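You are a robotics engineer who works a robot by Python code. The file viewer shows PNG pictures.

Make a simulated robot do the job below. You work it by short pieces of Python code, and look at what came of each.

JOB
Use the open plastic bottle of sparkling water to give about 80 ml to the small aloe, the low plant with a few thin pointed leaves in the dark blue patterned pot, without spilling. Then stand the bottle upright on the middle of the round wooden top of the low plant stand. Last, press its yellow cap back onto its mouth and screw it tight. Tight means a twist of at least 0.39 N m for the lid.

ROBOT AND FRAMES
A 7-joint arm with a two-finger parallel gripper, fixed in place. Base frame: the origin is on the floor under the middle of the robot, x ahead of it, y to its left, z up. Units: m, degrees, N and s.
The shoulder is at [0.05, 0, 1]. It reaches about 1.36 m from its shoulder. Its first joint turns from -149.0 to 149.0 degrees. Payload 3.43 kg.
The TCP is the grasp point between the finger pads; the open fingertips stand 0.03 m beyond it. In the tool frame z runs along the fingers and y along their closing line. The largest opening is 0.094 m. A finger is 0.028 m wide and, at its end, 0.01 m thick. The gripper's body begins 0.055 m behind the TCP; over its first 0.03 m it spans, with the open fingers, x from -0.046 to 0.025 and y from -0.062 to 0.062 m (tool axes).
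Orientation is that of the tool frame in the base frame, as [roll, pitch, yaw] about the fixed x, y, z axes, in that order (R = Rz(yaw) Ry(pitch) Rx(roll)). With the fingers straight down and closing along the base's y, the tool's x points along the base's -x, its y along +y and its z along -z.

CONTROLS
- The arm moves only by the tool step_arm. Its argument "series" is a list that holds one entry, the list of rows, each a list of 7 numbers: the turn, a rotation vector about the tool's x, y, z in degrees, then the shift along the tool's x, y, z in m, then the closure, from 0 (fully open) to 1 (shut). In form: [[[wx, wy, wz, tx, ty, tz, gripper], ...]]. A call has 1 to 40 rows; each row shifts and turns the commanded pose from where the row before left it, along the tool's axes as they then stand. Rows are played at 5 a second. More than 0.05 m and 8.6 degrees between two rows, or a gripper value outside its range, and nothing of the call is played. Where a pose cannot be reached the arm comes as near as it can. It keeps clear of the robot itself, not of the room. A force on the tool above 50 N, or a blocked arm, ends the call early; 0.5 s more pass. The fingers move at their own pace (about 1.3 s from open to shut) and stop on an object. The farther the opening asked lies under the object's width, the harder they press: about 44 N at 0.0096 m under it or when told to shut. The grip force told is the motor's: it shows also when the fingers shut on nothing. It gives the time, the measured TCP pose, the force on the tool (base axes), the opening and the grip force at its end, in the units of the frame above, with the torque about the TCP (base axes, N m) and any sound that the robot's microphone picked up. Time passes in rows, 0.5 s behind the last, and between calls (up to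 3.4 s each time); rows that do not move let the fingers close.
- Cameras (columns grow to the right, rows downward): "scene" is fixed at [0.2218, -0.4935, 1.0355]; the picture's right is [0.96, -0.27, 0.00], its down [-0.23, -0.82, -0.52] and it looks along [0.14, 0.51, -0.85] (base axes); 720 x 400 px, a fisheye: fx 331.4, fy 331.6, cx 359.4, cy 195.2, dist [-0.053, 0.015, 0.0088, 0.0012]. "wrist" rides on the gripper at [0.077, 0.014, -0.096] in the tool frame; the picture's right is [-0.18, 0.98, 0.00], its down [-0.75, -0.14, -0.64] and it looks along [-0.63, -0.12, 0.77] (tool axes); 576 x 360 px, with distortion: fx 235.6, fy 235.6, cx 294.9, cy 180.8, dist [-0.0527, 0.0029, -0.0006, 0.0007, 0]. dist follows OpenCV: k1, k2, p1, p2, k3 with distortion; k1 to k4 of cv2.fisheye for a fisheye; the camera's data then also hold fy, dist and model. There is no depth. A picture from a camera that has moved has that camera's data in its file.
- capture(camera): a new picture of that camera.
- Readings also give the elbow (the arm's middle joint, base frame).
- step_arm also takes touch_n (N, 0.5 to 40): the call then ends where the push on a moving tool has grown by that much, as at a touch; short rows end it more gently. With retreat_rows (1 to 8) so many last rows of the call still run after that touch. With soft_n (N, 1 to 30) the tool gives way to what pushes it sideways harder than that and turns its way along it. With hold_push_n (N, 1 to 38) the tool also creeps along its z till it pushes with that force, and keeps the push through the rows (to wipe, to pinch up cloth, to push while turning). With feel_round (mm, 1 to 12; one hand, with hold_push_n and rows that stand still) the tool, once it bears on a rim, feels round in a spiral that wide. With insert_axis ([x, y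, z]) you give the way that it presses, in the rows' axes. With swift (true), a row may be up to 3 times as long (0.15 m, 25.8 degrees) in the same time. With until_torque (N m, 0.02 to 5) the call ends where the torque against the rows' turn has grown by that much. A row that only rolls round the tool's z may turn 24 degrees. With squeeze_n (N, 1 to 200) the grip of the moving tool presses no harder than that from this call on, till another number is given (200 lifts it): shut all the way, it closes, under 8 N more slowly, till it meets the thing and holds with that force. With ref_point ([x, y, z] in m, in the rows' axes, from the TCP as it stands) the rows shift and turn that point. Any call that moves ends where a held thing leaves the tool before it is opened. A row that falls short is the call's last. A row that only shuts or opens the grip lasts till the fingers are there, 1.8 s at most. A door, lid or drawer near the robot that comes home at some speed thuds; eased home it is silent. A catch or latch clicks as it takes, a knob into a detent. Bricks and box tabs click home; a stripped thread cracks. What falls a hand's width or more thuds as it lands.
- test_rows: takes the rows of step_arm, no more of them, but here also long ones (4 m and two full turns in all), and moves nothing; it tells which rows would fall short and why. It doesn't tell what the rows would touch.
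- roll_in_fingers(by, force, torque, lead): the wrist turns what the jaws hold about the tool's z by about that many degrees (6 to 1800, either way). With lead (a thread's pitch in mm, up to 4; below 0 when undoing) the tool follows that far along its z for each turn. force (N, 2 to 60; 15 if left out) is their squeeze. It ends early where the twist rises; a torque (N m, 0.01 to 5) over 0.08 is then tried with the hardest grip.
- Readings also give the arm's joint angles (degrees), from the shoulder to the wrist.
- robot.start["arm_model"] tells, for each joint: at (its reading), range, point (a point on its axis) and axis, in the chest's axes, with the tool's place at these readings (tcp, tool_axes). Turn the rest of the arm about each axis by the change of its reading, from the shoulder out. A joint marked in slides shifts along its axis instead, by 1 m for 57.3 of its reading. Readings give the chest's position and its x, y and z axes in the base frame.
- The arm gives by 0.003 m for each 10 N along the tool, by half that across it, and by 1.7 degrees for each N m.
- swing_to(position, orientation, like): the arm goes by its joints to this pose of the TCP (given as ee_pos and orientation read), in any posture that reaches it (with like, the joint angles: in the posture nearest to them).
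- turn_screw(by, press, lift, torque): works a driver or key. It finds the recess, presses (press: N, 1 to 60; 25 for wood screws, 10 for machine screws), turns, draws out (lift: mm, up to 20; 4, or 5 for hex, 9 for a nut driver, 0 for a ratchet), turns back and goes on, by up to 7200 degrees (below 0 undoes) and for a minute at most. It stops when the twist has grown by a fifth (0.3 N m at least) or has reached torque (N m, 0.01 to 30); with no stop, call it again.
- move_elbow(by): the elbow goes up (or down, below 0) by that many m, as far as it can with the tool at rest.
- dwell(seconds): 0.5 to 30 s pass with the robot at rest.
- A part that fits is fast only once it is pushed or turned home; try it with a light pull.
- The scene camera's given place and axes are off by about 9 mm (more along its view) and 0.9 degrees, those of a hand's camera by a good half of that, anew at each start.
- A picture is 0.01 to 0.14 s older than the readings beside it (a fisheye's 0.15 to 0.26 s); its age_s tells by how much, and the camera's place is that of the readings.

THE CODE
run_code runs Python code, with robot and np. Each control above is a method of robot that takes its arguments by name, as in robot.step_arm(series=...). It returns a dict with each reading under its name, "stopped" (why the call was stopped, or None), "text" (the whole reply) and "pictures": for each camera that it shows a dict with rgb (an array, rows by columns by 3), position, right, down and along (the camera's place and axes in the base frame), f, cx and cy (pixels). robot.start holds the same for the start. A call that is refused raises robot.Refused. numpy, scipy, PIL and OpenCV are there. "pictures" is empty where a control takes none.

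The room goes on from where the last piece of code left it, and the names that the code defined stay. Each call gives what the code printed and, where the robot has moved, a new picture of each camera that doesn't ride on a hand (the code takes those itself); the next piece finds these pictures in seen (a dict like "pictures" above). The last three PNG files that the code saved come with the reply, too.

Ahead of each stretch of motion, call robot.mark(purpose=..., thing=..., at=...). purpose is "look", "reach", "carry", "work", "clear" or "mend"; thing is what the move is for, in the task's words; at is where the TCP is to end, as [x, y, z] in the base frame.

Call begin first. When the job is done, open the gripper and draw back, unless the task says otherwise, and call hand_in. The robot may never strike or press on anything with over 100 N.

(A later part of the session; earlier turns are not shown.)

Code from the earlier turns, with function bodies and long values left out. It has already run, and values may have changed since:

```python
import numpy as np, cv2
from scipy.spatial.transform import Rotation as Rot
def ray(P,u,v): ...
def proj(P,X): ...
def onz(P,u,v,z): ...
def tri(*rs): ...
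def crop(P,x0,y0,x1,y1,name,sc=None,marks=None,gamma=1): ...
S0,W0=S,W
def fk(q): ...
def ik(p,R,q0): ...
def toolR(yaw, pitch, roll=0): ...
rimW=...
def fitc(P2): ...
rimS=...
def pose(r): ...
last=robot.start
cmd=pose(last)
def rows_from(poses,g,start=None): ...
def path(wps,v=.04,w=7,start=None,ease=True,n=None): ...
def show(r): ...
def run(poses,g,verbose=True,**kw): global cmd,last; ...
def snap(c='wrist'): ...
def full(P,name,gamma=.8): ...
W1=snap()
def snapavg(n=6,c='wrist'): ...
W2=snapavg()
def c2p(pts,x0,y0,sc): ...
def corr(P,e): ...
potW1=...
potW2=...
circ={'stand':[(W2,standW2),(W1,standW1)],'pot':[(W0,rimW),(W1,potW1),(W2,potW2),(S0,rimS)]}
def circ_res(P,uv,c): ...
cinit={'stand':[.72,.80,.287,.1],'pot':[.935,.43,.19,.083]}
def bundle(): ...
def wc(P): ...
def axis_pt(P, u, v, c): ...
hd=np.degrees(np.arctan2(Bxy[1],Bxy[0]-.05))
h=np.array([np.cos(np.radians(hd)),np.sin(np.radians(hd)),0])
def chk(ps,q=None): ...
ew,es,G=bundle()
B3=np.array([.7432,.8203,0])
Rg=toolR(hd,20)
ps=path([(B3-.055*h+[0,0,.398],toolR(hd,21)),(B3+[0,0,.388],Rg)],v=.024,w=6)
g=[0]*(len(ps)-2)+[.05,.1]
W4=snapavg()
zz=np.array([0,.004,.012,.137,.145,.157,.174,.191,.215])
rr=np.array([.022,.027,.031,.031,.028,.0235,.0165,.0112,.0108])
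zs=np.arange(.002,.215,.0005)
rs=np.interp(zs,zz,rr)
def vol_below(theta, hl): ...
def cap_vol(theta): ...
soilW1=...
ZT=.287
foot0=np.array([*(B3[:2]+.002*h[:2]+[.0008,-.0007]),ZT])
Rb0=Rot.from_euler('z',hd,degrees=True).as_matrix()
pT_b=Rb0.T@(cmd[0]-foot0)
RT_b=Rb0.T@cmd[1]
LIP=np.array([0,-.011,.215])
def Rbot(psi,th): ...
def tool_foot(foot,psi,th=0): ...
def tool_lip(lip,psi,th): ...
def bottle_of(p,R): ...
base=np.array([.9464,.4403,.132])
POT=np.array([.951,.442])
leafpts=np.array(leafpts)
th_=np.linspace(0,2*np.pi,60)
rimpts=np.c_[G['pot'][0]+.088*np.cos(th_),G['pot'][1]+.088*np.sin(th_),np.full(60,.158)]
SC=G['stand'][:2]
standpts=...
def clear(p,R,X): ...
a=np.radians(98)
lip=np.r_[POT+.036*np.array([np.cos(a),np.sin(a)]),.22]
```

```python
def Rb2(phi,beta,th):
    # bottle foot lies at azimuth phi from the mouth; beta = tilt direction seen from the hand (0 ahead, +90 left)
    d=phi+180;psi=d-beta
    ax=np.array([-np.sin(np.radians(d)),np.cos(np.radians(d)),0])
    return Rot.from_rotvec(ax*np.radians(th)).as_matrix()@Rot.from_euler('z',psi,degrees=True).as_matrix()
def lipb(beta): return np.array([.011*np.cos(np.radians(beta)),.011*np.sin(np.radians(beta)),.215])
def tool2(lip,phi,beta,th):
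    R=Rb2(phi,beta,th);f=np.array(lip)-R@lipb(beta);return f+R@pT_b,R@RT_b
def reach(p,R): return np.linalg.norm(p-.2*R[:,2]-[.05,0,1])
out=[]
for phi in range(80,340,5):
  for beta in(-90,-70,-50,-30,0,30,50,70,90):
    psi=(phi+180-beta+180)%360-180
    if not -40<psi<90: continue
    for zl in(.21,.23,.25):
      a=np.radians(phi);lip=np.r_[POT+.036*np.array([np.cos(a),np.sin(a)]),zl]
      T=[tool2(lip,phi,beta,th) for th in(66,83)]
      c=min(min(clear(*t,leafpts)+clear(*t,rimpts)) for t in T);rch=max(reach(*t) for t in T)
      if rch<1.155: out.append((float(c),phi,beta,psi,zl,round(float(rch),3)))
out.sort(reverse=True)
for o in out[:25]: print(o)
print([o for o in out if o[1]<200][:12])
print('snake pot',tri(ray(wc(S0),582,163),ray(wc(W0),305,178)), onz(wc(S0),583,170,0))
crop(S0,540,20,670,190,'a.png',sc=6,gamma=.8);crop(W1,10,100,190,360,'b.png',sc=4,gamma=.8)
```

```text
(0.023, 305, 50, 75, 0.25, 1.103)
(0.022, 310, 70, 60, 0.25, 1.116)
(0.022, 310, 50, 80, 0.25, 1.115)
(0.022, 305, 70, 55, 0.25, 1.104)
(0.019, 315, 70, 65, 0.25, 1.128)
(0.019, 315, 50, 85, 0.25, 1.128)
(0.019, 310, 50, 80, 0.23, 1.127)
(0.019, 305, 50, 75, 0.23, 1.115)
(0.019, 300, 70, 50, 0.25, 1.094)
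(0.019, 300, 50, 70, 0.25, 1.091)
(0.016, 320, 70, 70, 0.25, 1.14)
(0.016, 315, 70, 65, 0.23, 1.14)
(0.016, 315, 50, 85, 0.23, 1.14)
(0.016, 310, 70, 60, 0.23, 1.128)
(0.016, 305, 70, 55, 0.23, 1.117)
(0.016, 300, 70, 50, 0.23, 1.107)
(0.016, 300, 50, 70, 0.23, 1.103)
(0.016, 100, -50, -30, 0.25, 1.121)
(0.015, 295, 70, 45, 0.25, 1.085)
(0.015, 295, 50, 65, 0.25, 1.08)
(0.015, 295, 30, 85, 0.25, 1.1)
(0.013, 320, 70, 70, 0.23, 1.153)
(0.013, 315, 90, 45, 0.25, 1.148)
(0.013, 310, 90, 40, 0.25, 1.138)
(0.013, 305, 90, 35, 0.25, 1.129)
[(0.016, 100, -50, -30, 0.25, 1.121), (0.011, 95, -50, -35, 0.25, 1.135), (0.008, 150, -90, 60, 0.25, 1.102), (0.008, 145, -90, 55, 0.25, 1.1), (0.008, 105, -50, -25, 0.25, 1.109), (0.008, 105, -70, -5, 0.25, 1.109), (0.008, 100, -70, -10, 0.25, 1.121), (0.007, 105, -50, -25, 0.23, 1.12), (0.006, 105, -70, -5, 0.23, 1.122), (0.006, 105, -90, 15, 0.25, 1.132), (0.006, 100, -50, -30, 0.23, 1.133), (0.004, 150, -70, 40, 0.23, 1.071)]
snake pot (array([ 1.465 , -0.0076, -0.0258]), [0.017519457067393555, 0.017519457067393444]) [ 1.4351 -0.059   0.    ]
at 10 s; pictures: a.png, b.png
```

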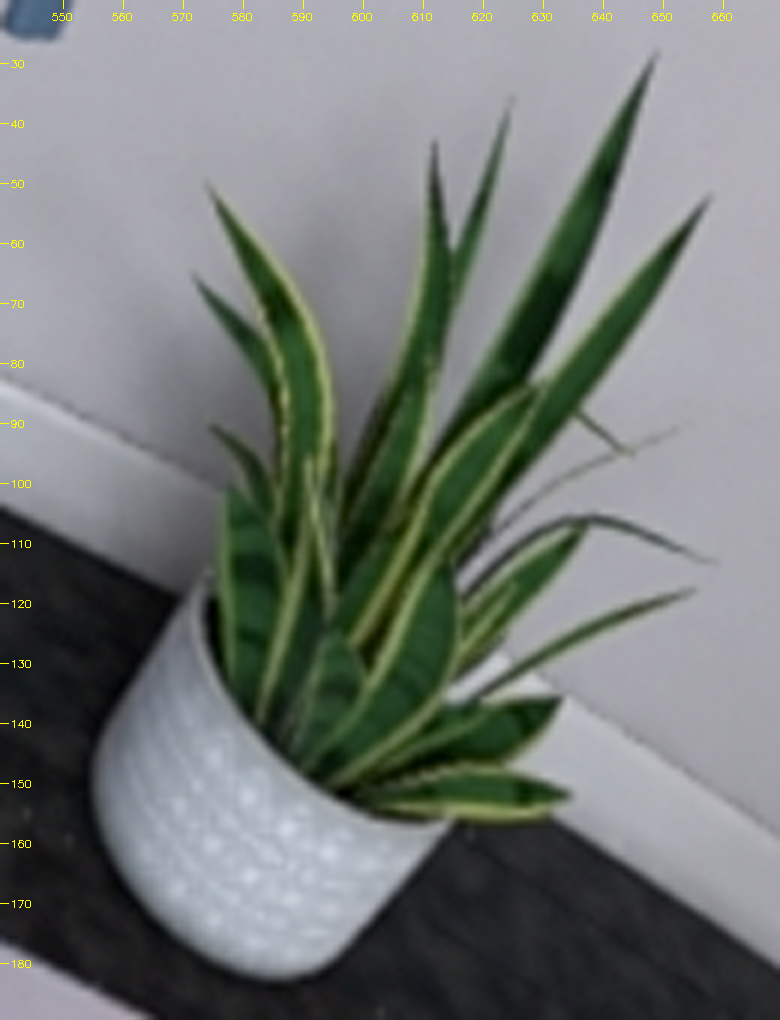

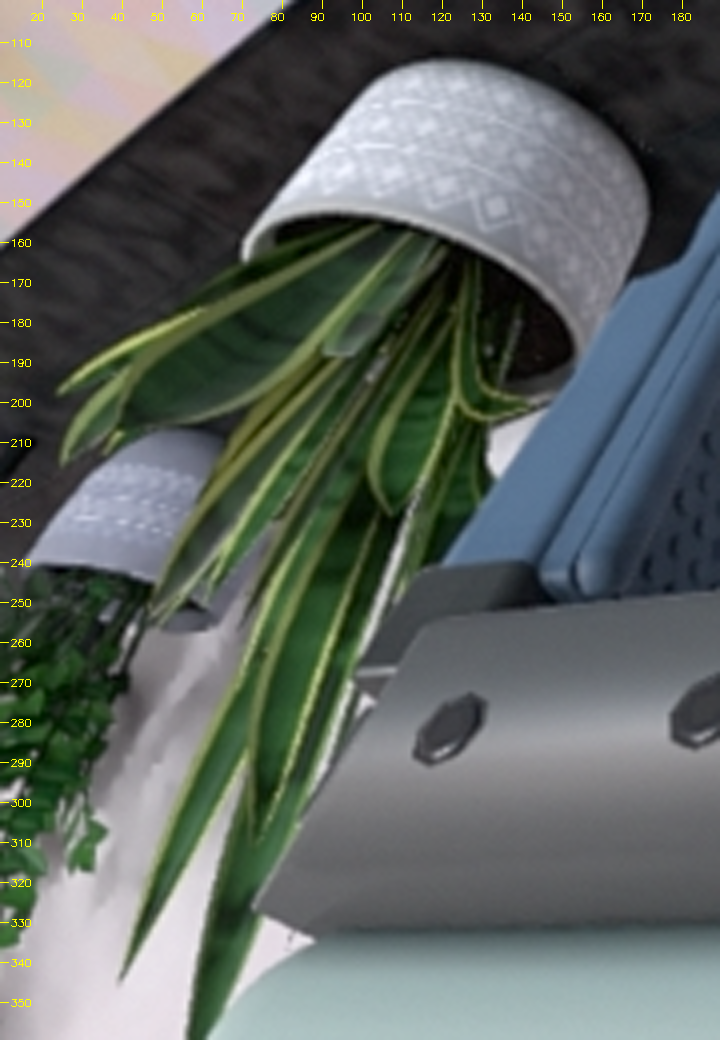

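```python
def segdist(a,b,c,d):
    s=np.linspace(0,1,80)[:,None];return np.linalg.norm((a+(b-a)*s)[:,None]-(c+(d-c)*s)[None],axis=2).min()
SH=np.array([.05,0,1.]);SP=np.array(S0['position'])
for phi,beta in[(300,70),(305,70),(310,70),(315,70),(300,80),(305,80),(310,80),(315,80),(305,90),(310,90),(315,90),(305,50),(310,50),(310,60),(145,-90),(150,-90),(150,-70),(145,-70)]:
  for zl in(.23,.25):
    a=np.radians(phi);lip=np.r_[POT+.038*np.array([np.cos(a),np.sin(a)]),zl]
    T=[tool2(lip,phi,beta,th) for th in(66,83)];p,R=T[1];wr=p-.2*R[:,2]
    print(phi,beta,zl,np.array([clear(*t,leafpts) for t in T]).min(0),np.array([clear(*t,rimpts) for t in T]).min(0),round(max(reach(*t) for t in T),3),'view',[round(segdist(X,SP,wr,SH),3) for X in(lip,np.r_[lip[:2],.15])],[round(segdist(X,SP,wr,p-.055*R[:,2]),3) for X in(lip,np.r_[lip[:2],.15])])
```

```text
300 70 0.23 [0.016 0.041] [0.023 0.017] 1.108 view [np.float64(0.05), np.float64(0.013)] [np.float64(0.046), np.float64(0.009)]
300 70 0.25 [0.02  0.041] [0.041 0.024] 1.095 view [np.float64(0.048), np.float64(0.026)] [np.float64(0.044), np.float64(0.024)]
305 70 0.23 [0.02  0.043] [0.023 0.017] 1.118 view [np.float64(0.044), np.float64(0.009)] [np.float64(0.049), np.float64(0.009)]
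305 70 0.25 [0.024 0.043] [0.041 0.024] 1.105 view [np.float64(0.042), np.float64(0.024)] [np.float64(0.047), np.float64(0.025)]
310 70 0.23 [0.021 0.046] [0.023 0.016] 1.129 view [np.float64(0.038), np.float64(0.014)] [np.float64(0.053), np.float64(0.023)]
310 70 0.25 [0.023 0.046] [0.041 0.023] 1.116 view [np.float64(0.036), np.float64(0.028)] [np.float64(0.051), np.float64(0.033)]
315 70 0.23 [0.018 0.048] [0.023 0.016] 1.141 view [np.float64(0.031), np.float64(0.019)] [np.float64(0.06), np.float64(0.04)]
315 70 0.25 [0.02  0.048] [0.041 0.023] 1.128 view [np.float64(0.03), np.float64(0.034)] [np.float64(0.058), np.float64(0.046)]
300 80 0.23 [0.016 0.042] [0.023 0.006] 1.119 view [np.float64(0.079), np.float64(0.029)] [np.float64(0.066), np.float64(0.014)]
300 80 0.25 [0.02  0.041] [0.041 0.021] 1.105 view [np.float64(0.077), np.float64(0.02)] [np.float64(0.065), np.float64(0.005)]
305 80 0.23 [0.02  0.044] [0.023 0.005] 1.128 view [np.float64(0.073), np.float64(0.022)] [np.float64(0.07), np.float64(0.02)]
305 80 0.25 [0.024 0.043] [0.041 0.021] 1.115 view [np.float64(0.071), np.float64(0.009)] [np.float64(0.068), np.float64(0.008)]
310 80 0.23 [0.021 0.046] [0.023 0.006] 1.138 view [np.float64(0.065), np.float64(0.017)] [np.float64(0.075), np.float64(0.028)]
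310 80 0.25 [0.023 0.045] [0.041 0.021] 1.125 view [np.float64(0.064), np.float64(0.005)] [np.float64(0.073), np.float64(0.019)]
315 80 0.23 [0.018 0.049] [0.023 0.006] 1.149 view [np.float64(0.059), np.float64(0.01)] [np.float64(0.08), np.float64(0.039)]
315 80 0.25 [0.02  0.048] [0.041 0.021] 1.136 view [np.float64(0.057), np.float64(0.005)] [np.float64(0.079), np.float64(0.034)]
305 90 0.23 [0.02  0.045] [0.023 0.   ] 1.143 view [np.float64(0.097), np.float64(0.049)] [np.float64(0.083), np.float64(0.036)]
305 90 0.25 [0.024 0.043] [0.041 0.014] 1.13 view [np.float64(0.096), np.float64(0.034)] [np.float64(0.082), np.float64(0.024)]
310 90 0.23 [0.021 0.048] [0.023 0.   ] 1.152 view [np.float64(0.09), np.float64(0.042)] [np.float64(0.087), np.float64(0.044)]
310 90 0.25 [0.023 0.045] [0.041 0.014] 1.139 view [np.float64(0.089), np.float64(0.028)] [np.float64(0.086), np.float64(0.033)]
315 90 0.23 [0.018 0.05 ] [0.023 0.   ] 1.163 view [np.float64(0.083), np.float64(0.035)] [np.float64(0.092), np.float64(0.053)]
315 90 0.25 [0.02  0.048] [0.041 0.014] 1.149 view [np.float64(0.081), np.float64(0.022)] [np.float64(0.091), np.float64(0.043)]
305 50 0.23 [0.02  0.043] [0.023 0.031] 1.115 view [np.float64(0.02), np.float64(0.072)] [np.float64(0.026), np.float64(0.073)]
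305 50 0.25 [0.024 0.045] [0.041 0.029] 1.103 view [np.float64(0.022), np.float64(0.088)] [np.float64(0.027), np.float64(0.088)]
310 50 0.23 [0.021 0.046] [0.023 0.031] 1.128 view [np.float64(0.024), np.float64(0.075)] [np.float64(0.038), np.float64(0.079)]
310 50 0.25 [0.023 0.048] [0.041 0.028] 1.116 view [np.float64(0.026), np.float64(0.091)] [np.float64(0.039), np.float64(0.094)]
310 60 0.23 [0.021 0.045] [0.023 0.027] 1.125 view [np.float64(0.01), np.float64(0.044)] [np.float64(0.032), np.float64(0.048)]
310 60 0.25 [0.023 0.047] [0.041 0.026] 1.113 view [np.float64(0.008), np.float64(0.059)] [np.float64(0.031), np.float64(0.062)]
145 -90 0.23 [0.008 0.019] [0.024 0.   ] 1.113 view [np.float64(0.109), np.float64(0.062)] [np.float64(0.095), np.float64(0.061)]
145 -90 0.25 [0.009 0.011] [0.042 0.017] 1.099 view [np.float64(0.108), np.float64(0.053)] [np.float64(0.094), np.float64(0.052)]
150 -90 0.23 [0.006 0.018] [0.025 0.   ] 1.115 view [np.float64(0.103), np.float64(0.054)] [np.float64(0.09), np.float64(0.051)]
150 -90 0.25 [0.008 0.01 ] [0.043 0.017] 1.101 view [np.float64(0.101), np.float64(0.041)] [np.float64(0.089), np.float64(0.04)]
150 -70 0.23 [0.006 0.004] [0.025 0.019] 1.071 view [np.float64(0.057), np.float64(0.038)] [np.float64(0.057), np.float64(0.038)]
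150 -70 0.25 [0.008 0.003] [0.043 0.028] 1.057 view [np.float64(0.055), np.float64(0.045)] [np.float64(0.055), np.float64(0.045)]
145 -70 0.23 [0.008 0.004] [0.024 0.019] 1.071 view [np.float64(0.067), np.float64(0.054)] [np.float64(0.067), np.float64(0.054)]
145 -70 0.25 [0.009 0.004] [0.042 0.027] 1.057 view [np.float64(0.065), np.float64(0.059)] [np.float64(0.065), np.float64(0.059)]
at 10 s; pictures: none, as the robot has not moved
```

```python
PHI,BETA=311,88
er=np.array([np.cos(np.radians(PHI)),np.sin(np.radians(PHI))])
def pour_pose(th,r=.036,z=None):
    z=np.interp(th,[35,50,60,68,75,90],[.385,.305,.268,.248,.236,.232]) if z is None else z
    return tool2(np.r_[POT+r*er,z],PHI,BETA,th)
def foot_pose(f,th,psi):
    R=Rb2(psi+BETA-180,BETA,th);return np.array(f)+R@pT_b,R@RT_b
lift=path([(cmd[0]+[0,0,.03],cmd[1])],n=3)
wps=[(cmd[0]+[0,0,.03],cmd[1]),foot_pose([.79,.69,.365],0,48),foot_pose([.92,.44,.37],2,45),foot_pose([1.035,.32,.315],17,43),pour_pose(35,.05),pour_pose(50,.04),pour_pose(58)]
ps=path(wps,v=.036,w=5)
q=chk(ps)
for (p,R),qq in zip(ps,q):
    f,Rb=bottle_of(p,R)
    print(f.round(3),round(np.degrees(np.arccos(min(1,Rb[2,2])))),np.array(clear(p,R,leafpts)),np.array(clear(p,R,rimpts)),np.array(clear(p,R,standpts)),qq.round(0))
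print(len(ps),robot.test_rows(series=[rows_from(ps,1)])['text'])
print(chk([pour_pose(t) for t in(60,70,76,82,88)],q[-1]).round(1),[clear(*pour_pose(t),rimpts) for t in(60,70,76,82,88)])
```

```text
[0.745 0.821 0.299] 0 [0.315 0.277] [0.342 0.326] [0.05  0.034] [-50.  59.  15.  15.   0.  11.  -0.]
[0.745 0.821 0.32 ] 0 [0.321 0.284] [0.35  0.337] [0.054 0.052] [-50.  60.  15.  15.   1.  10.  -1.]
[0.75  0.805 0.337] 0 [0.311 0.278] [0.344 0.335] [0.058 0.072] [-49.  61.  15.  15.  -2.   9.   2.]
[0.761 0.771 0.351] 0 [0.285 0.255] [0.323 0.321] [0.067 0.083] [-47.  61.  14.  14. -11.   9.  10.]
[0.775 0.73  0.36 ] 0 [0.253 0.222] [0.297 0.302] [0.073 0.098] [-45.  61.  13.  13. -22.  10.  20.]
[0.789 0.693 0.365] 0 [0.222 0.189] [0.273 0.285] [0.074 0.11 ] [-42.  61.  13.  13. -31.  11.  28.]
[0.802 0.661 0.366] 0 [0.189 0.16 ] [0.254 0.272] [0.08  0.118] [-40.  60.  12.  12. -37.  12.  34.]
[0.816 0.629 0.367] 0 [0.156 0.133] [0.237 0.26 ] [0.095 0.131] [-38.  60.  12.  12. -43.  13.  38.]
[0.831 0.596 0.368] 1 [0.122 0.108] [0.223 0.252] [0.118 0.151] [-35.  60.  12.  12. -48.  14.  42.]
[0.847 0.563 0.369] 1 [0.091 0.091] [0.215 0.246] [0.146 0.176] [-33.  60.  12.  12. -53.  16.  46.]
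[0.864 0.531 0.369] 1 [0.066 0.085] [0.212 0.243] [0.178 0.199] [-30.  60.  12.  12. -57.  17.  49.]
[0.881 0.5   0.37 ] 1 [0.05 0.09] [0.212 0.242] [0.21  0.223] [-28.  60.  12.  12. -61.  19.  52.]
[0.899 0.47  0.37 ] 2 [0.047 0.095] [0.211 0.242] [0.242 0.249] [-26.  60.  12.  12. -64.  20.  54.]
[0.918 0.443 0.37 ] 2 [0.053 0.098] [0.212 0.242] [0.274 0.276] [-23.  60.  12.  12. -67.  22.  56.]
[0.944 0.41  0.367] 5 [0.073 0.099] [0.21  0.236] [0.313 0.305] [-21.  60.  12.  12. -68.  22.  53.]
[0.975 0.376 0.356] 8 [0.065 0.089] [0.196 0.221] [0.357 0.337] [-19.  60.  13.  13. -68.  22.  50.]
[1.005 0.345 0.341] 12 [0.07 0.09] [0.176 0.204] [0.395 0.367] [-17.  59.  13.  13. -68.  23.  45.]
[1.028 0.324 0.324] 15 [0.082 0.087] [0.158 0.186] [0.416 0.388] [-16.  59.  14.  14. -65.  23.  39.]
[1.041 0.317 0.305] 19 [0.082 0.069] [0.14  0.165] [0.416 0.387] [-16.  58.  14.  14. -60.  22.  30.]
[1.052 0.313 0.277] 24 [0.074 0.05 ] [0.115 0.136] [0.407 0.373] [-16.  56.  15.  15. -52.  22.  18.]
[1.061 0.31  0.246] 29 [0.06  0.035] [0.09  0.107] [0.398 0.361] [-17.  55.  16.  16. -44.  22.   6.]
[1.069 0.306 0.22 ] 34 [0.048 0.032] [0.077 0.088] [0.381 0.354] [-17.  53.  16.  16. -37.  23.  -5.]
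[1.076 0.3   0.202] 39 [0.045 0.015] [0.073 0.065] [0.37  0.352] [-17.  52.  17.  17. -31.  24. -16.]
[1.082 0.292 0.188] 44 [0.043 0.   ] [0.067 0.045] [0.363 0.354] [-17.  51.  17.  17. -26.  25. -25.]
[1.088 0.284 0.177] 48 [0.038 0.011] [0.061 0.033] [0.359 0.356] [-17.  50.  17.  17. -22.  26. -33.]
[1.093 0.278 0.172] 53 [0.033 0.021] [0.055 0.027] [0.356 0.358] [-17.  50.  18.  18. -18.  28. -41.]
[1.097 0.274 0.171] 57 [0.03  0.027] [0.051 0.023] [0.355 0.36 ] [-17.  49.  18.  18. -16.  29. -46.]
[1.098 0.273 0.171] 58 [0.028 0.03 ] [0.049 0.021] [0.354 0.361] [-17.  49.  18.  18. -15.  29. -49.]
28 every row is in reach
[[-17.4  49.   18.   18.  -13.8  30.1 -51.4]
 [-17.3  48.4  18.3  18.3  -9.7  33.4 -64.4]
 [-17.3  48.3  18.4  18.4  -8.   35.4 -71.5]
 [-17.4  48.4  18.3  18.3  -6.7  37.2 -78.2]
 [-17.5  48.5  18.2  18.2  -5.7  39.1 -84.5]] [(np.float64(0.047), np.float64(0.018)), (np.float64(0.041), np.float64(0.014)), (np.float64(0.041), np.float64(0.012)), (np.float64(0.048), np.float64(0.016)), (np.float64(0.054), np.float64(0.02))]
at 10 s; pictures: scene
```

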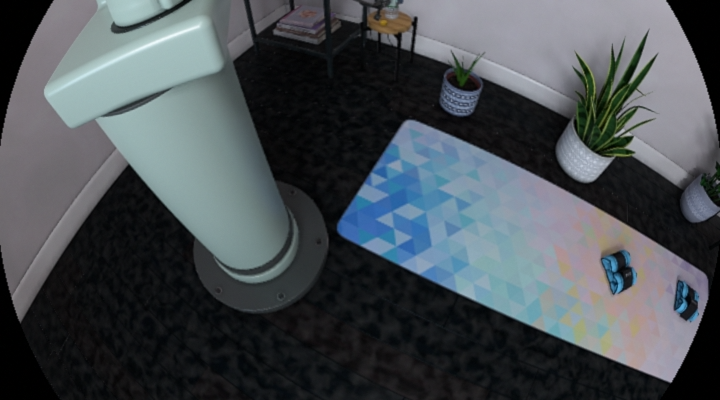

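```python
wps=[(cmd[0]+[0,0,.012],cmd[1]),(cmd[0]+[0,0,.035],cmd[1]),foot_pose([.79,.69,.37],0,48),foot_pose([.92,.44,.378],2,45),foot_pose([1.04,.315,.32],17,43),pour_pose(35,.075),pour_pose(48,.064),pour_pose(58,.046)]
ps=path(wps,v=.036,w=5)
print(len(ps),np.array([clear(p,R,leafpts)+clear(p,R,rimpts)+clear(p,R,standpts) for p,R in ps]).min(0))
robot.mark(purpose='carry',thing='open plastic bottle of sparkling water, to the small aloe',at=[float(x) for x in ps[-1][0]])
r=run(ps,1)
S5=snapavg(4,'scene');W5=snapavg(3);full(W5,'w.png')
f,Rb=bottle_of(*pose(r));mouth=f+Rb@[0,0,.215]
crop(S5,410,30,550,160,'a.png',gamma=.8,marks=proj(wc(S5),[mouth,f,np.r_[mouth[:2],.132]]))
```

```text
28 [0.032 0.024 0.055 0.026 0.05  0.033]
time_s: 16.5
ee_pos: [1.0468, 0.3271, 0.2231]
orientation: [-104.0, 29.0, -72.2]
force: [0.9, 0.0, -4.4]
ft_torque: [0.06, 0.06, 0.05]
opening: 0.0659
grip_force: 20.1
joint angles: [-16.7, 49.3, 17.8, 18.1, -16.3, 29.4, -47.6]
elbow: [0.797, 0.2261, 0.3318]
joints allow a turn about the tool's z of: [220.0, -120.0]
chest position: [0.001, 0.0015, 1.0002]
chest axes: [[1.0, 0.0, -0.0002], [0.0, 1.0, -0.0001], [0.0002, 0.0001, 1.0]]
err mm [ 0.2397 -1.8934 -0.3756] [-0.2276  0.0587 -0.078 ]
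at 16 s; pictures: scene, w.png, a.png
```

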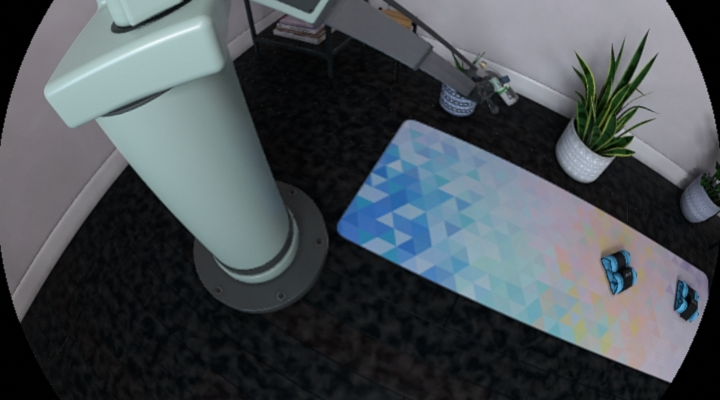

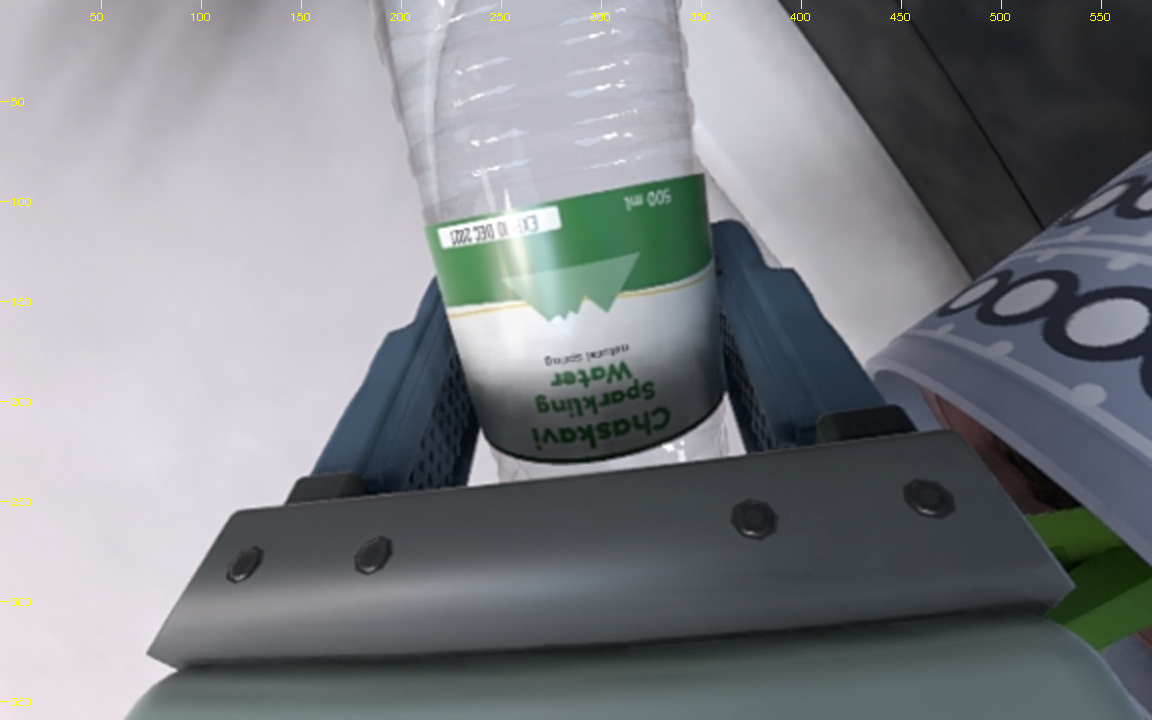

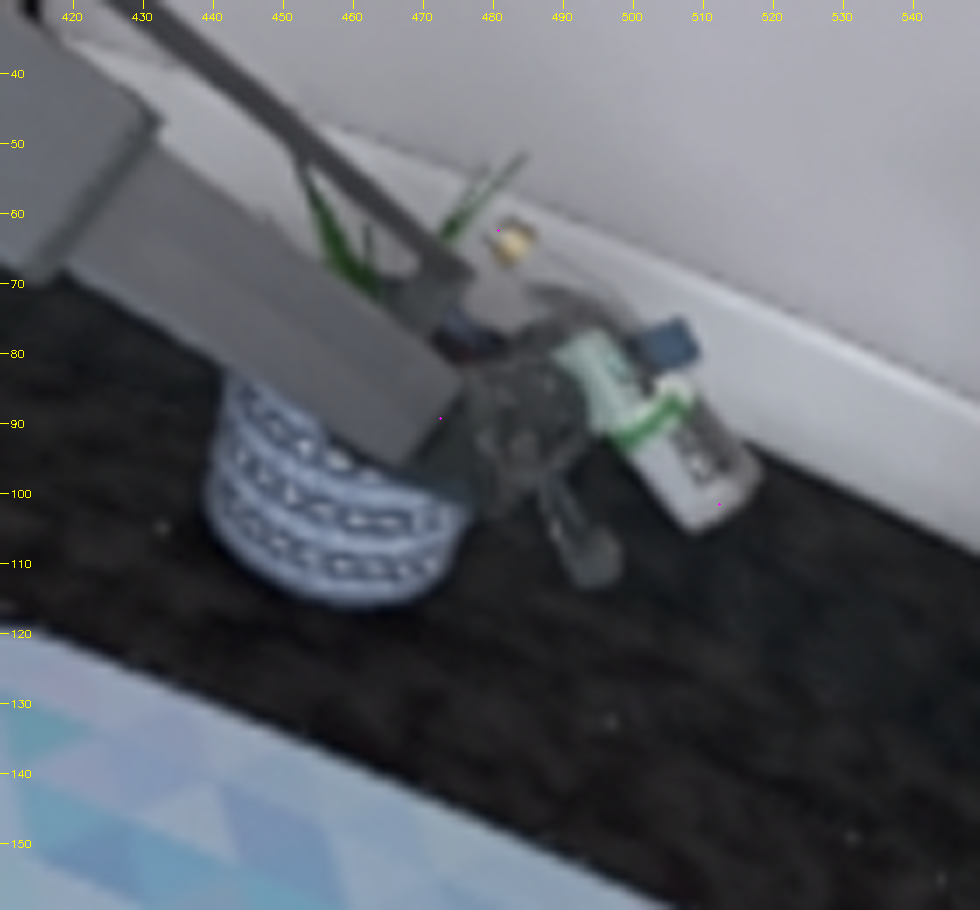

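```python
robot.mark(purpose='work',thing='pour about 80 ml of sparkling water for the small aloe',at=[float(x) for x in pour_pose(80)[0]])
d=robot.dwell(seconds=4);show(d);print(d['force'],d['ft_torque'])
th=np.linspace(0,2*np.pi,200);X=np.c_[G['pot'][0]+G['pot'][3]*np.cos(th),G['pot'][1]+G['pot'][3]*np.sin(th),np.full(200,G['pot'][2])]
crop(W5,380,120,576,360,'a.png',marks=proj(wc(W5),X))
crop(W5,170,0,370,130,'b.png',gamma=2)
```

```text
time_s: 20.5
ee_pos: [1.0469, 0.327, 0.2231]
orientation: [-104.0, 29.1, -72.2]
force: [-0.7, -0.2, -3.6]
mean force: [-0.08, 0.0, -4.17]
ft_torque: [0.06, 0.07, -0.02]
opening: 0.0659
grip_force: 20.4
joint angles: [-16.7, 49.4, 17.8, 18.1, -16.3, 29.3, -47.5]
elbow: [0.7957, 0.2233, 0.3302]
chest position: [0.0009, 0.0015, 1.0002]
chest axes: [[1.0, 0.0, -0.0001], [0.0, 1.0, 0.0], [0.0001, 0.0, 1.0]]
[-0.7, -0.2, -3.6] [0.06, 0.07, -0.02]
at 20 s; pictures: scene, a.png, b.png
```

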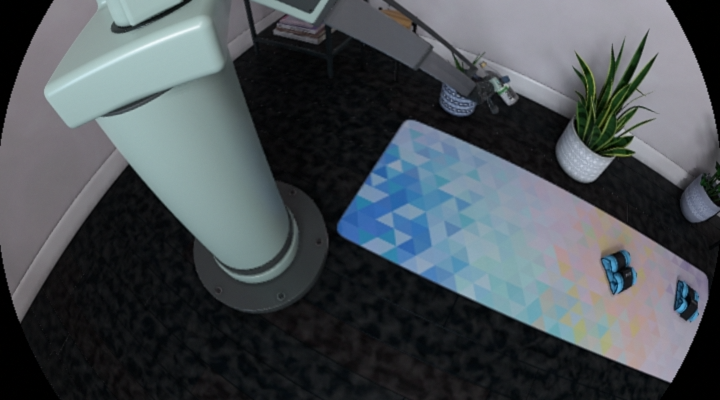

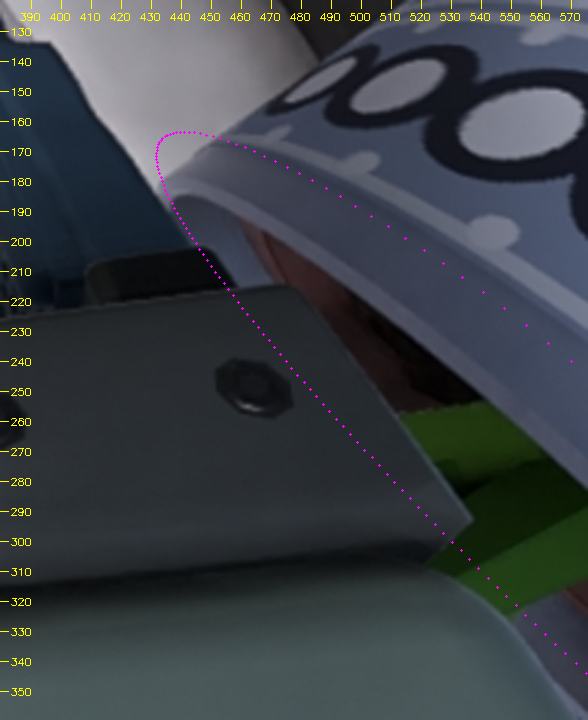

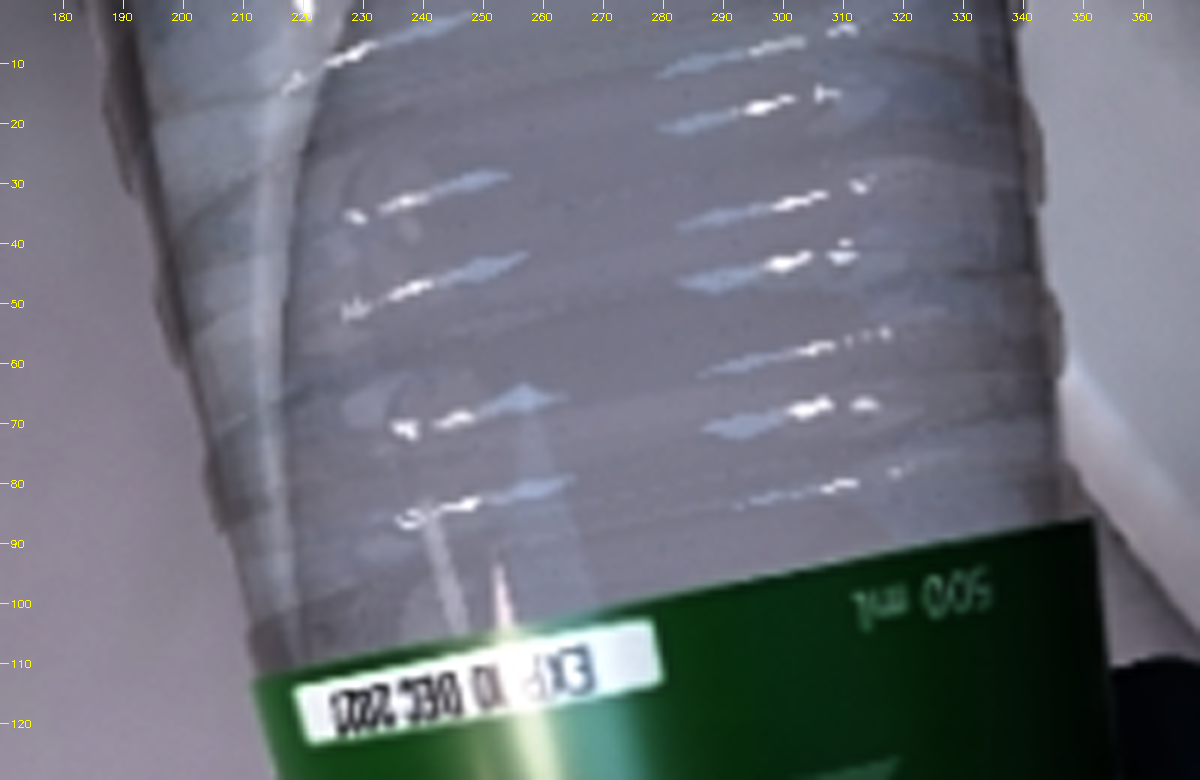

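```python
print(d.keys())
potW5=[(434.5,183),(441,180.5),(455,184),(480,199),(510,221),(540,246),(570,272)]
crop(W5,420,160,576,360,'a.png',sc=5,gamma=.8,marks=potW5)
circ['pot']=[(W0,rimW),(W1,potW1),(W2,potW2),(S0,rimS),(W5,potW5)]
cinit['pot']=[.948,.44,.17,.086]
ew_old=ew.copy();G_old=dict(G)
ew,es,G=bundle()
for P,uv in circ['pot']: print(circ_res(wc(P),uv,G['pot']).round(1))
```

```text
dict_keys(['stopped', 'text', 'time_s', 'ee_pos', 'orientation', 'force', 'mean force', 'ft_torque', 'opening', 'grip_force', 'joint angles', 'elbow', 'chest position', 'chest axes', 'pictures'])
cost 47.563965857916784 ew [0.0027 2.9244 8.2212] [ 0.4283  0.1678 -0.0264] +- [0.7408 0.5493 0.7311] [0.1166 0.1537 0.0582] 
es [0.2369 0.4066 3.3721] [-0.9698  0.0985  0.1316]
cap [0.6828 0.7581 0.3005]
plug [0.8021 1.0153 0.3466]
C [1.0304 0.4408 0.3253]
D [1.0406 0.4929 0.2747]
E [0.9694 0.5205 0.241 ]
F [0.891  0.5167 0.225 ]
G [0.8539 0.4504 0.3269]
A [0.8626 0.3806 0.2958]
B [0.9361 0.3844 0.2691]
legR [0.8596 0.8044 0.2848]
ring [0.7414 0.8188 0.4876]
plate [0.7816 1.05   0.3063]
date [0.7214 0.7984 0.3553]
stand [0.7287 0.8065 0.2885 0.101 ]
pot [0.9453 0.4405 0.1647 0.0862]
[ 0.2 -1.4 -1.3  0.4 -0.2 -1.1 -0.7 -0.2  0.4  1.   1.3  1.1  0.4 -0.2
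 -0.1]
[-0.4 -0.6 -0.7 -0.1  0.4  0.8  0.7  0.3 -0.1 -0.3 -0.1  0.5  0.5  0.1
  0.7  0.4]
[ 0.1 -0.4 -0.6 -0.2 -0.1 -0.1 -0.1  0.5  0.7  0.4 -0.5]
[ 0.4  0.1  0.2  0.1  0.2  0.6  0.6 -0.  -0.3 -0.1]
[-2.7 -0.1  1.6  1.1  0.3 -0.8 -1. ]
at 20 s; pictures: a.png
```

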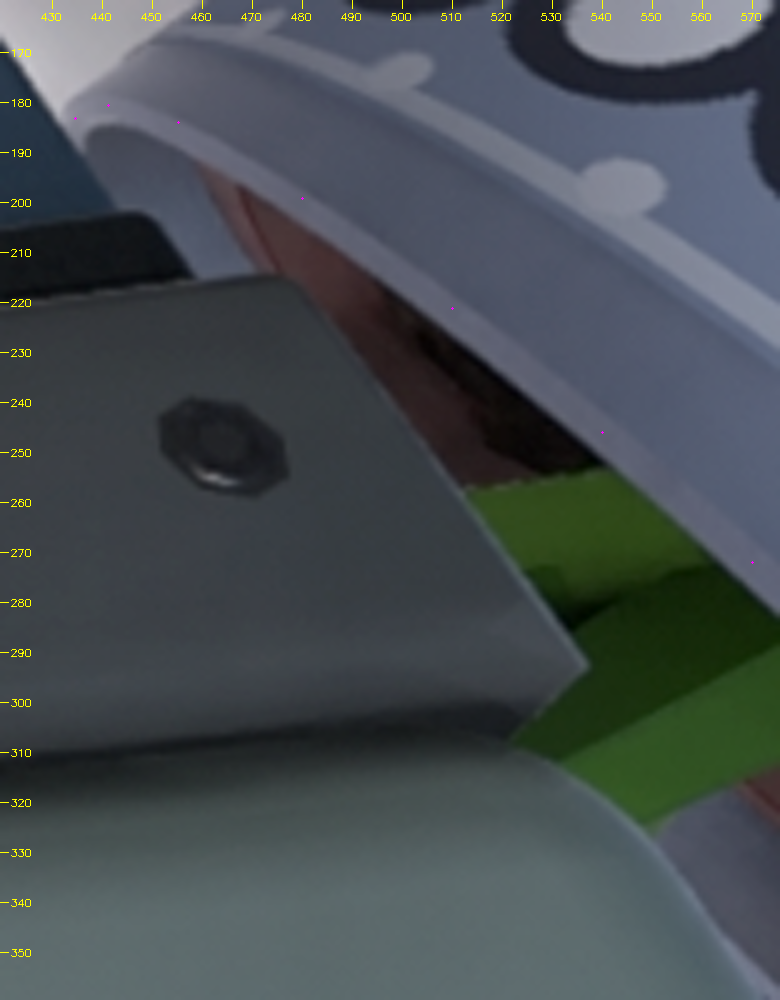

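```python
POT=np.array([.9455,.4405]);base=np.array([.941,.439,.137])
rimpts=np.c_[POT[0]+.088*np.cos(th_),POT[1]+.088*np.sin(th_),np.full(60,.167)]
leafpts=np.array([np.r_[base[:2]+(G[k][:2]-base[:2])*s_**bow,base[2]+(G[k][2]-base[2])*s_] for k in 'ABCDEFG' for s_ in np.linspace(0,1,25) for bow in(1,1.35)])
def pour_pose(th,r=.035,z=None):
    z=np.interp(th,[35,50,60,68,75,90],[.385,.305,.272,.255,.245,.243]) if z is None else z
    return tool2(np.r_[POT+r*er,z],PHI,BETA,th)
ps=path([pour_pose(64,.039),pour_pose(70)],v=.012,w=2.2)
print(len(ps),np.array([clear(p,R,leafpts)+clear(p,R,rimpts) for p,R in ps+[pour_pose(t) for t in(75,80,85)]]).min(0))
r=run(ps,1)
d=robot.dwell(seconds=5);print(d['mean force'],d['time_s'])
log=[(58,4,-4.17),(70,5,d['mean force'][2])]
def look():
    global S5,W5b
    S5=snap('scene');W5b=snap();full(W5b,'w.png')
    f,Rb=bottle_of(*pose(last));mouth=f+Rb@lipb(BETA)
    print('tilt',np.degrees(np.arccos(Rb[2,2])),'lip',mouth)
    crop(S5,430,40,530,120,'a.png',gamma=.8,marks=proj(wc(S5),[mouth,np.r_[mouth[:2],.137]]))
look()
```

```text
8 [0.019 0.041 0.04  0.011]
time_s: 22.4
ee_pos: [1.0403, 0.3277, 0.2223]
orientation: [-98.9, 18.2, -70.2]
force: [-0.4, -0.7, -4.1]
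ft_torque: [0.0, 0.09, -0.01]
opening: 0.0659
grip_force: 20.7
joint angles: [-17.3, 48.5, 17.8, 18.2, -9.6, 33.3, -64.4]
elbow: [0.7866, 0.2288, 0.3187]
joints allow a turn about the tool's z of: [230.0, -100.0]
chest position: [0.0009, 0.0015, 1.0002]
chest axes: [[1.0, 0.0, -0.0001], [0.0, 1.0, 0.0], [0.0001, 0.0, 1.0]]
err mm [ 0.8358 -1.6294 -0.256 ] [ 0.1364  0.0052 -0.1413]
[-0.01, 0.05, -4.13] 27.4
tilt 69.89353202601937 lip [0.9695 0.4126 0.2521]
at 27 s; pictures: scene, w.png, a.png
```

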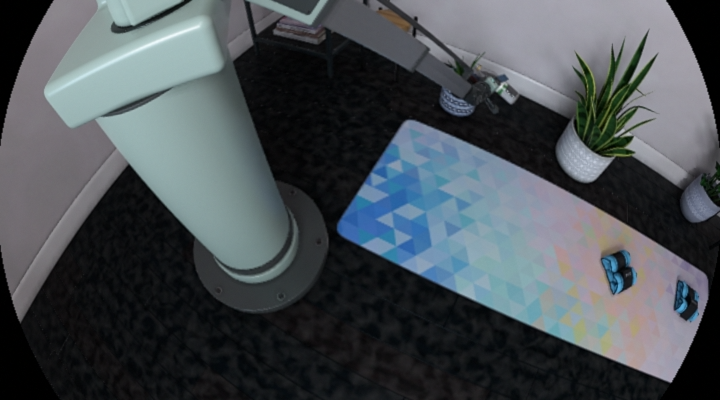

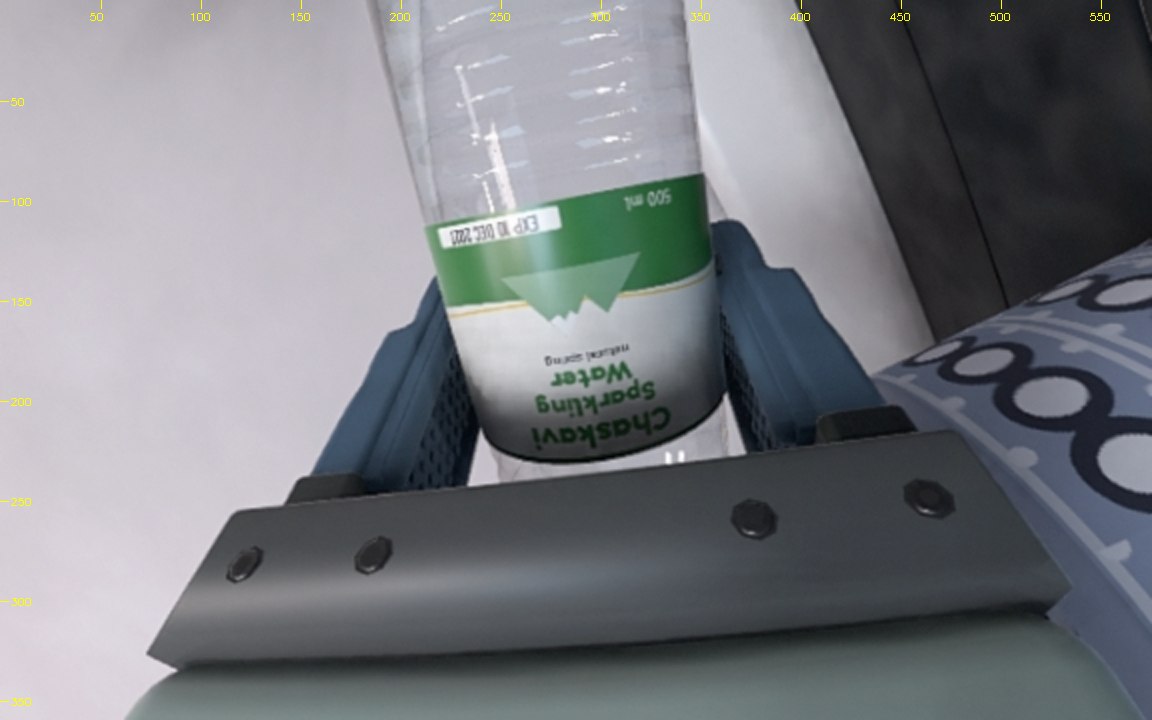

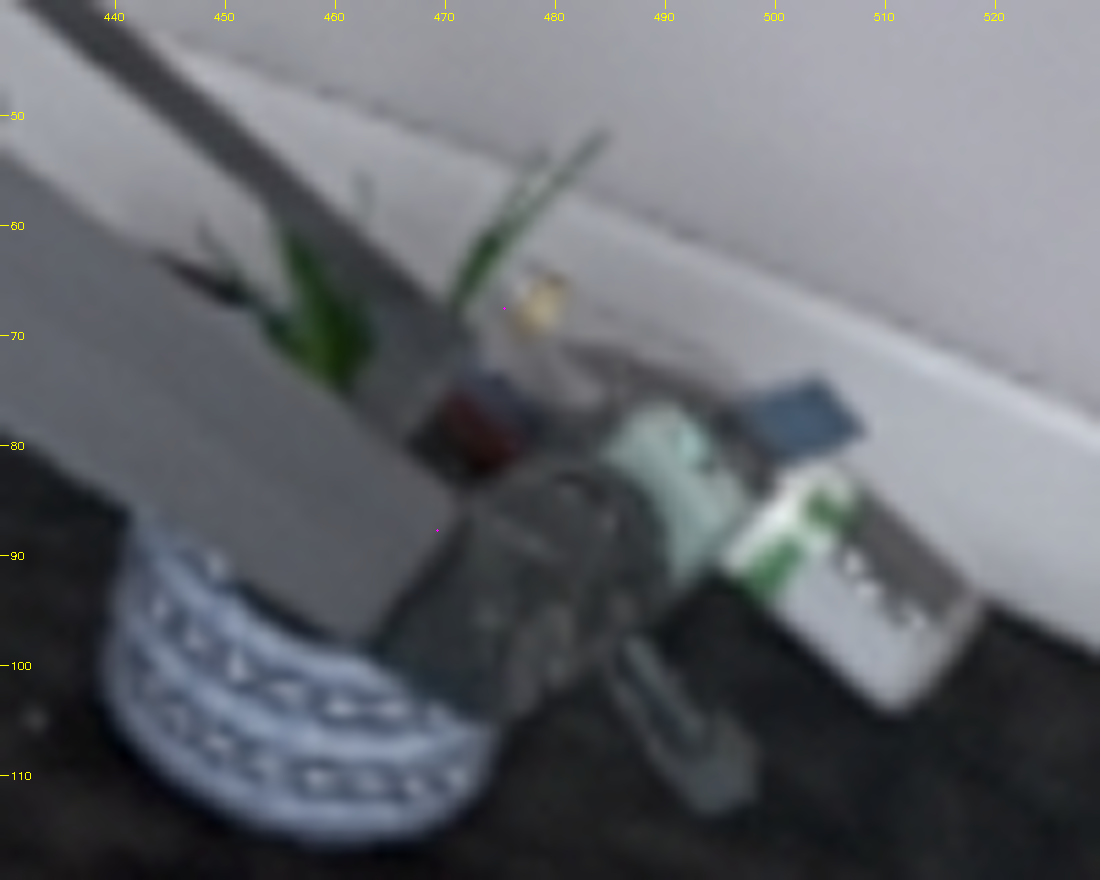

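```python
W_full=4.148
TH=70
def tilt_to(t,rate=1.0,sec=3):
    global TH
    n=max(1,int(np.ceil(abs(t-TH)/rate)))
    r=run([pour_pose(x) for x in np.linspace(TH,t,n+1)[1:]],1,verbose=False);TH=t
    d=robot.dwell(seconds=sec);log.append((t,sec,d['mean force'][2]))
    f,Rb=bottle_of(*pose(d))
    print(t,'meas',round(np.degrees(np.arccos(Rb[2,2])),2),r['stopped'],r['time_s'],d['time_s'],d['mean force'],'out ml',round((W_full+d['mean force'][2])/9.81*1000),[l for l in (r['text']+d['text']).split('\n') if 'sound' in l or 'hear' in l])
    return (W_full+d['mean force'][2])/9.81*1000
o=tilt_to(75.5)
if o<20: o=tilt_to(77.5,.7)
look()
```

```text
75.5 meas 75.25 None 28.9 31.9 [-0.11, 0.08, -4.25] out ml -10 []
77.5 meas 77.65 None 32.9 35.9 [-0.11, 0.01, -4.06] out ml 9 []
tilt 77.64529591856497 lip [0.9688 0.4139 0.2449]
at 36 s; pictures: scene, w.png, a.png
```

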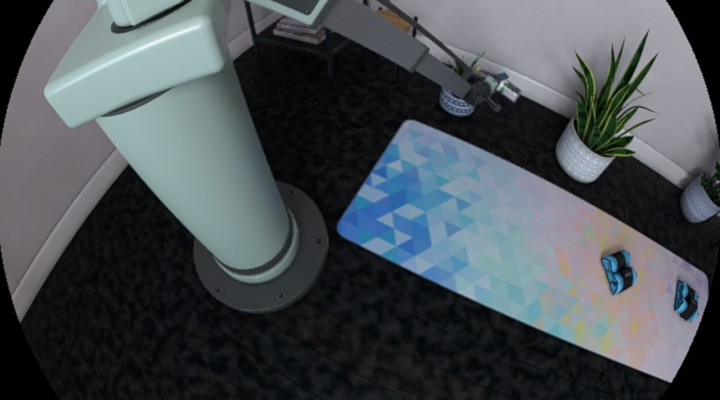

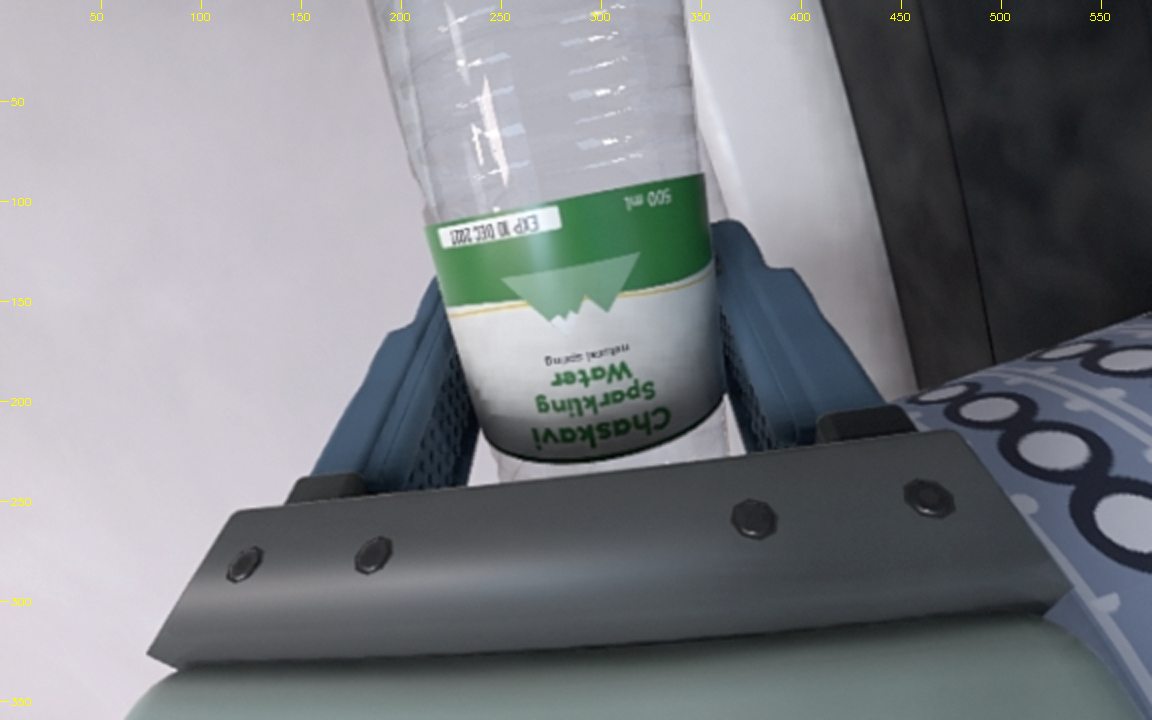

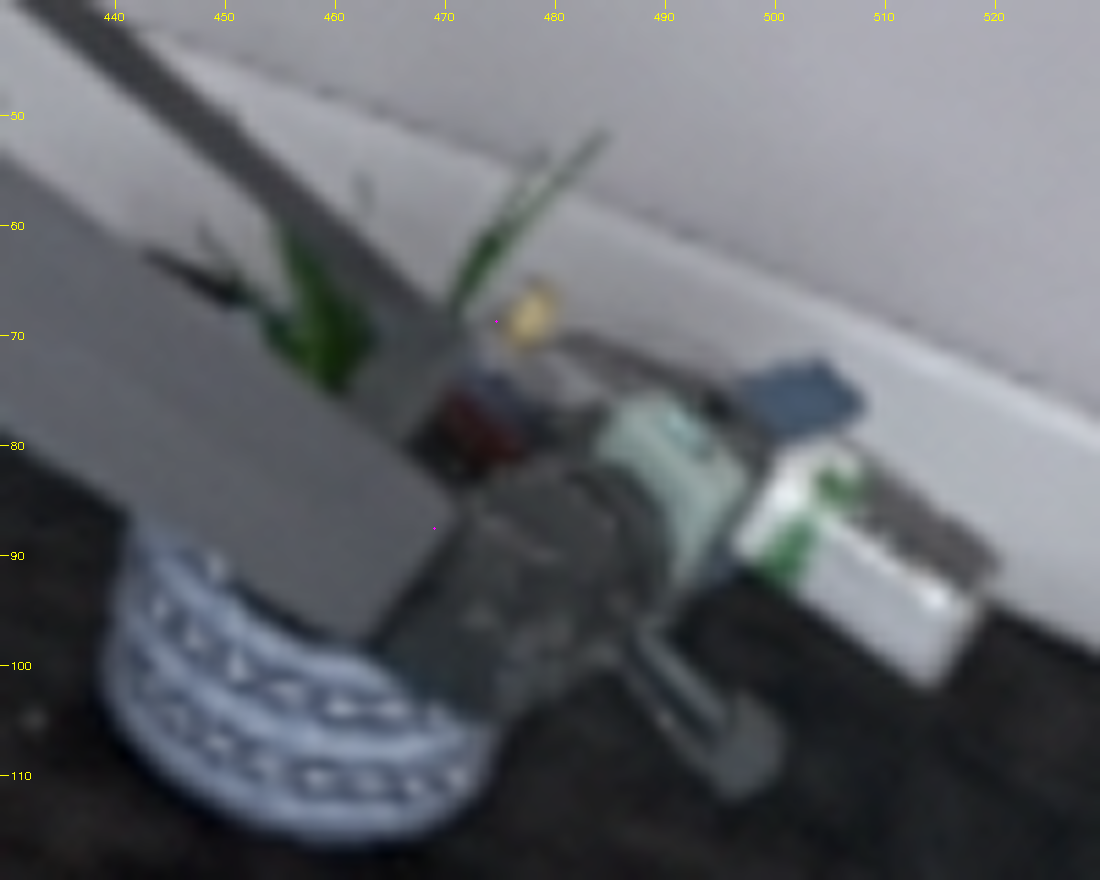

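```python
W_full=4.165
o=tilt_to(79.7,.7)
look()
```

```text
79.7 meas 79.69 None 40.4 43.4 [-0.06, -0.06, -3.75] out ml 42 []
tilt 79.69194303543269 lip [0.9692 0.414  0.2447]
at 43 s; pictures: scene, w.png, a.png
```

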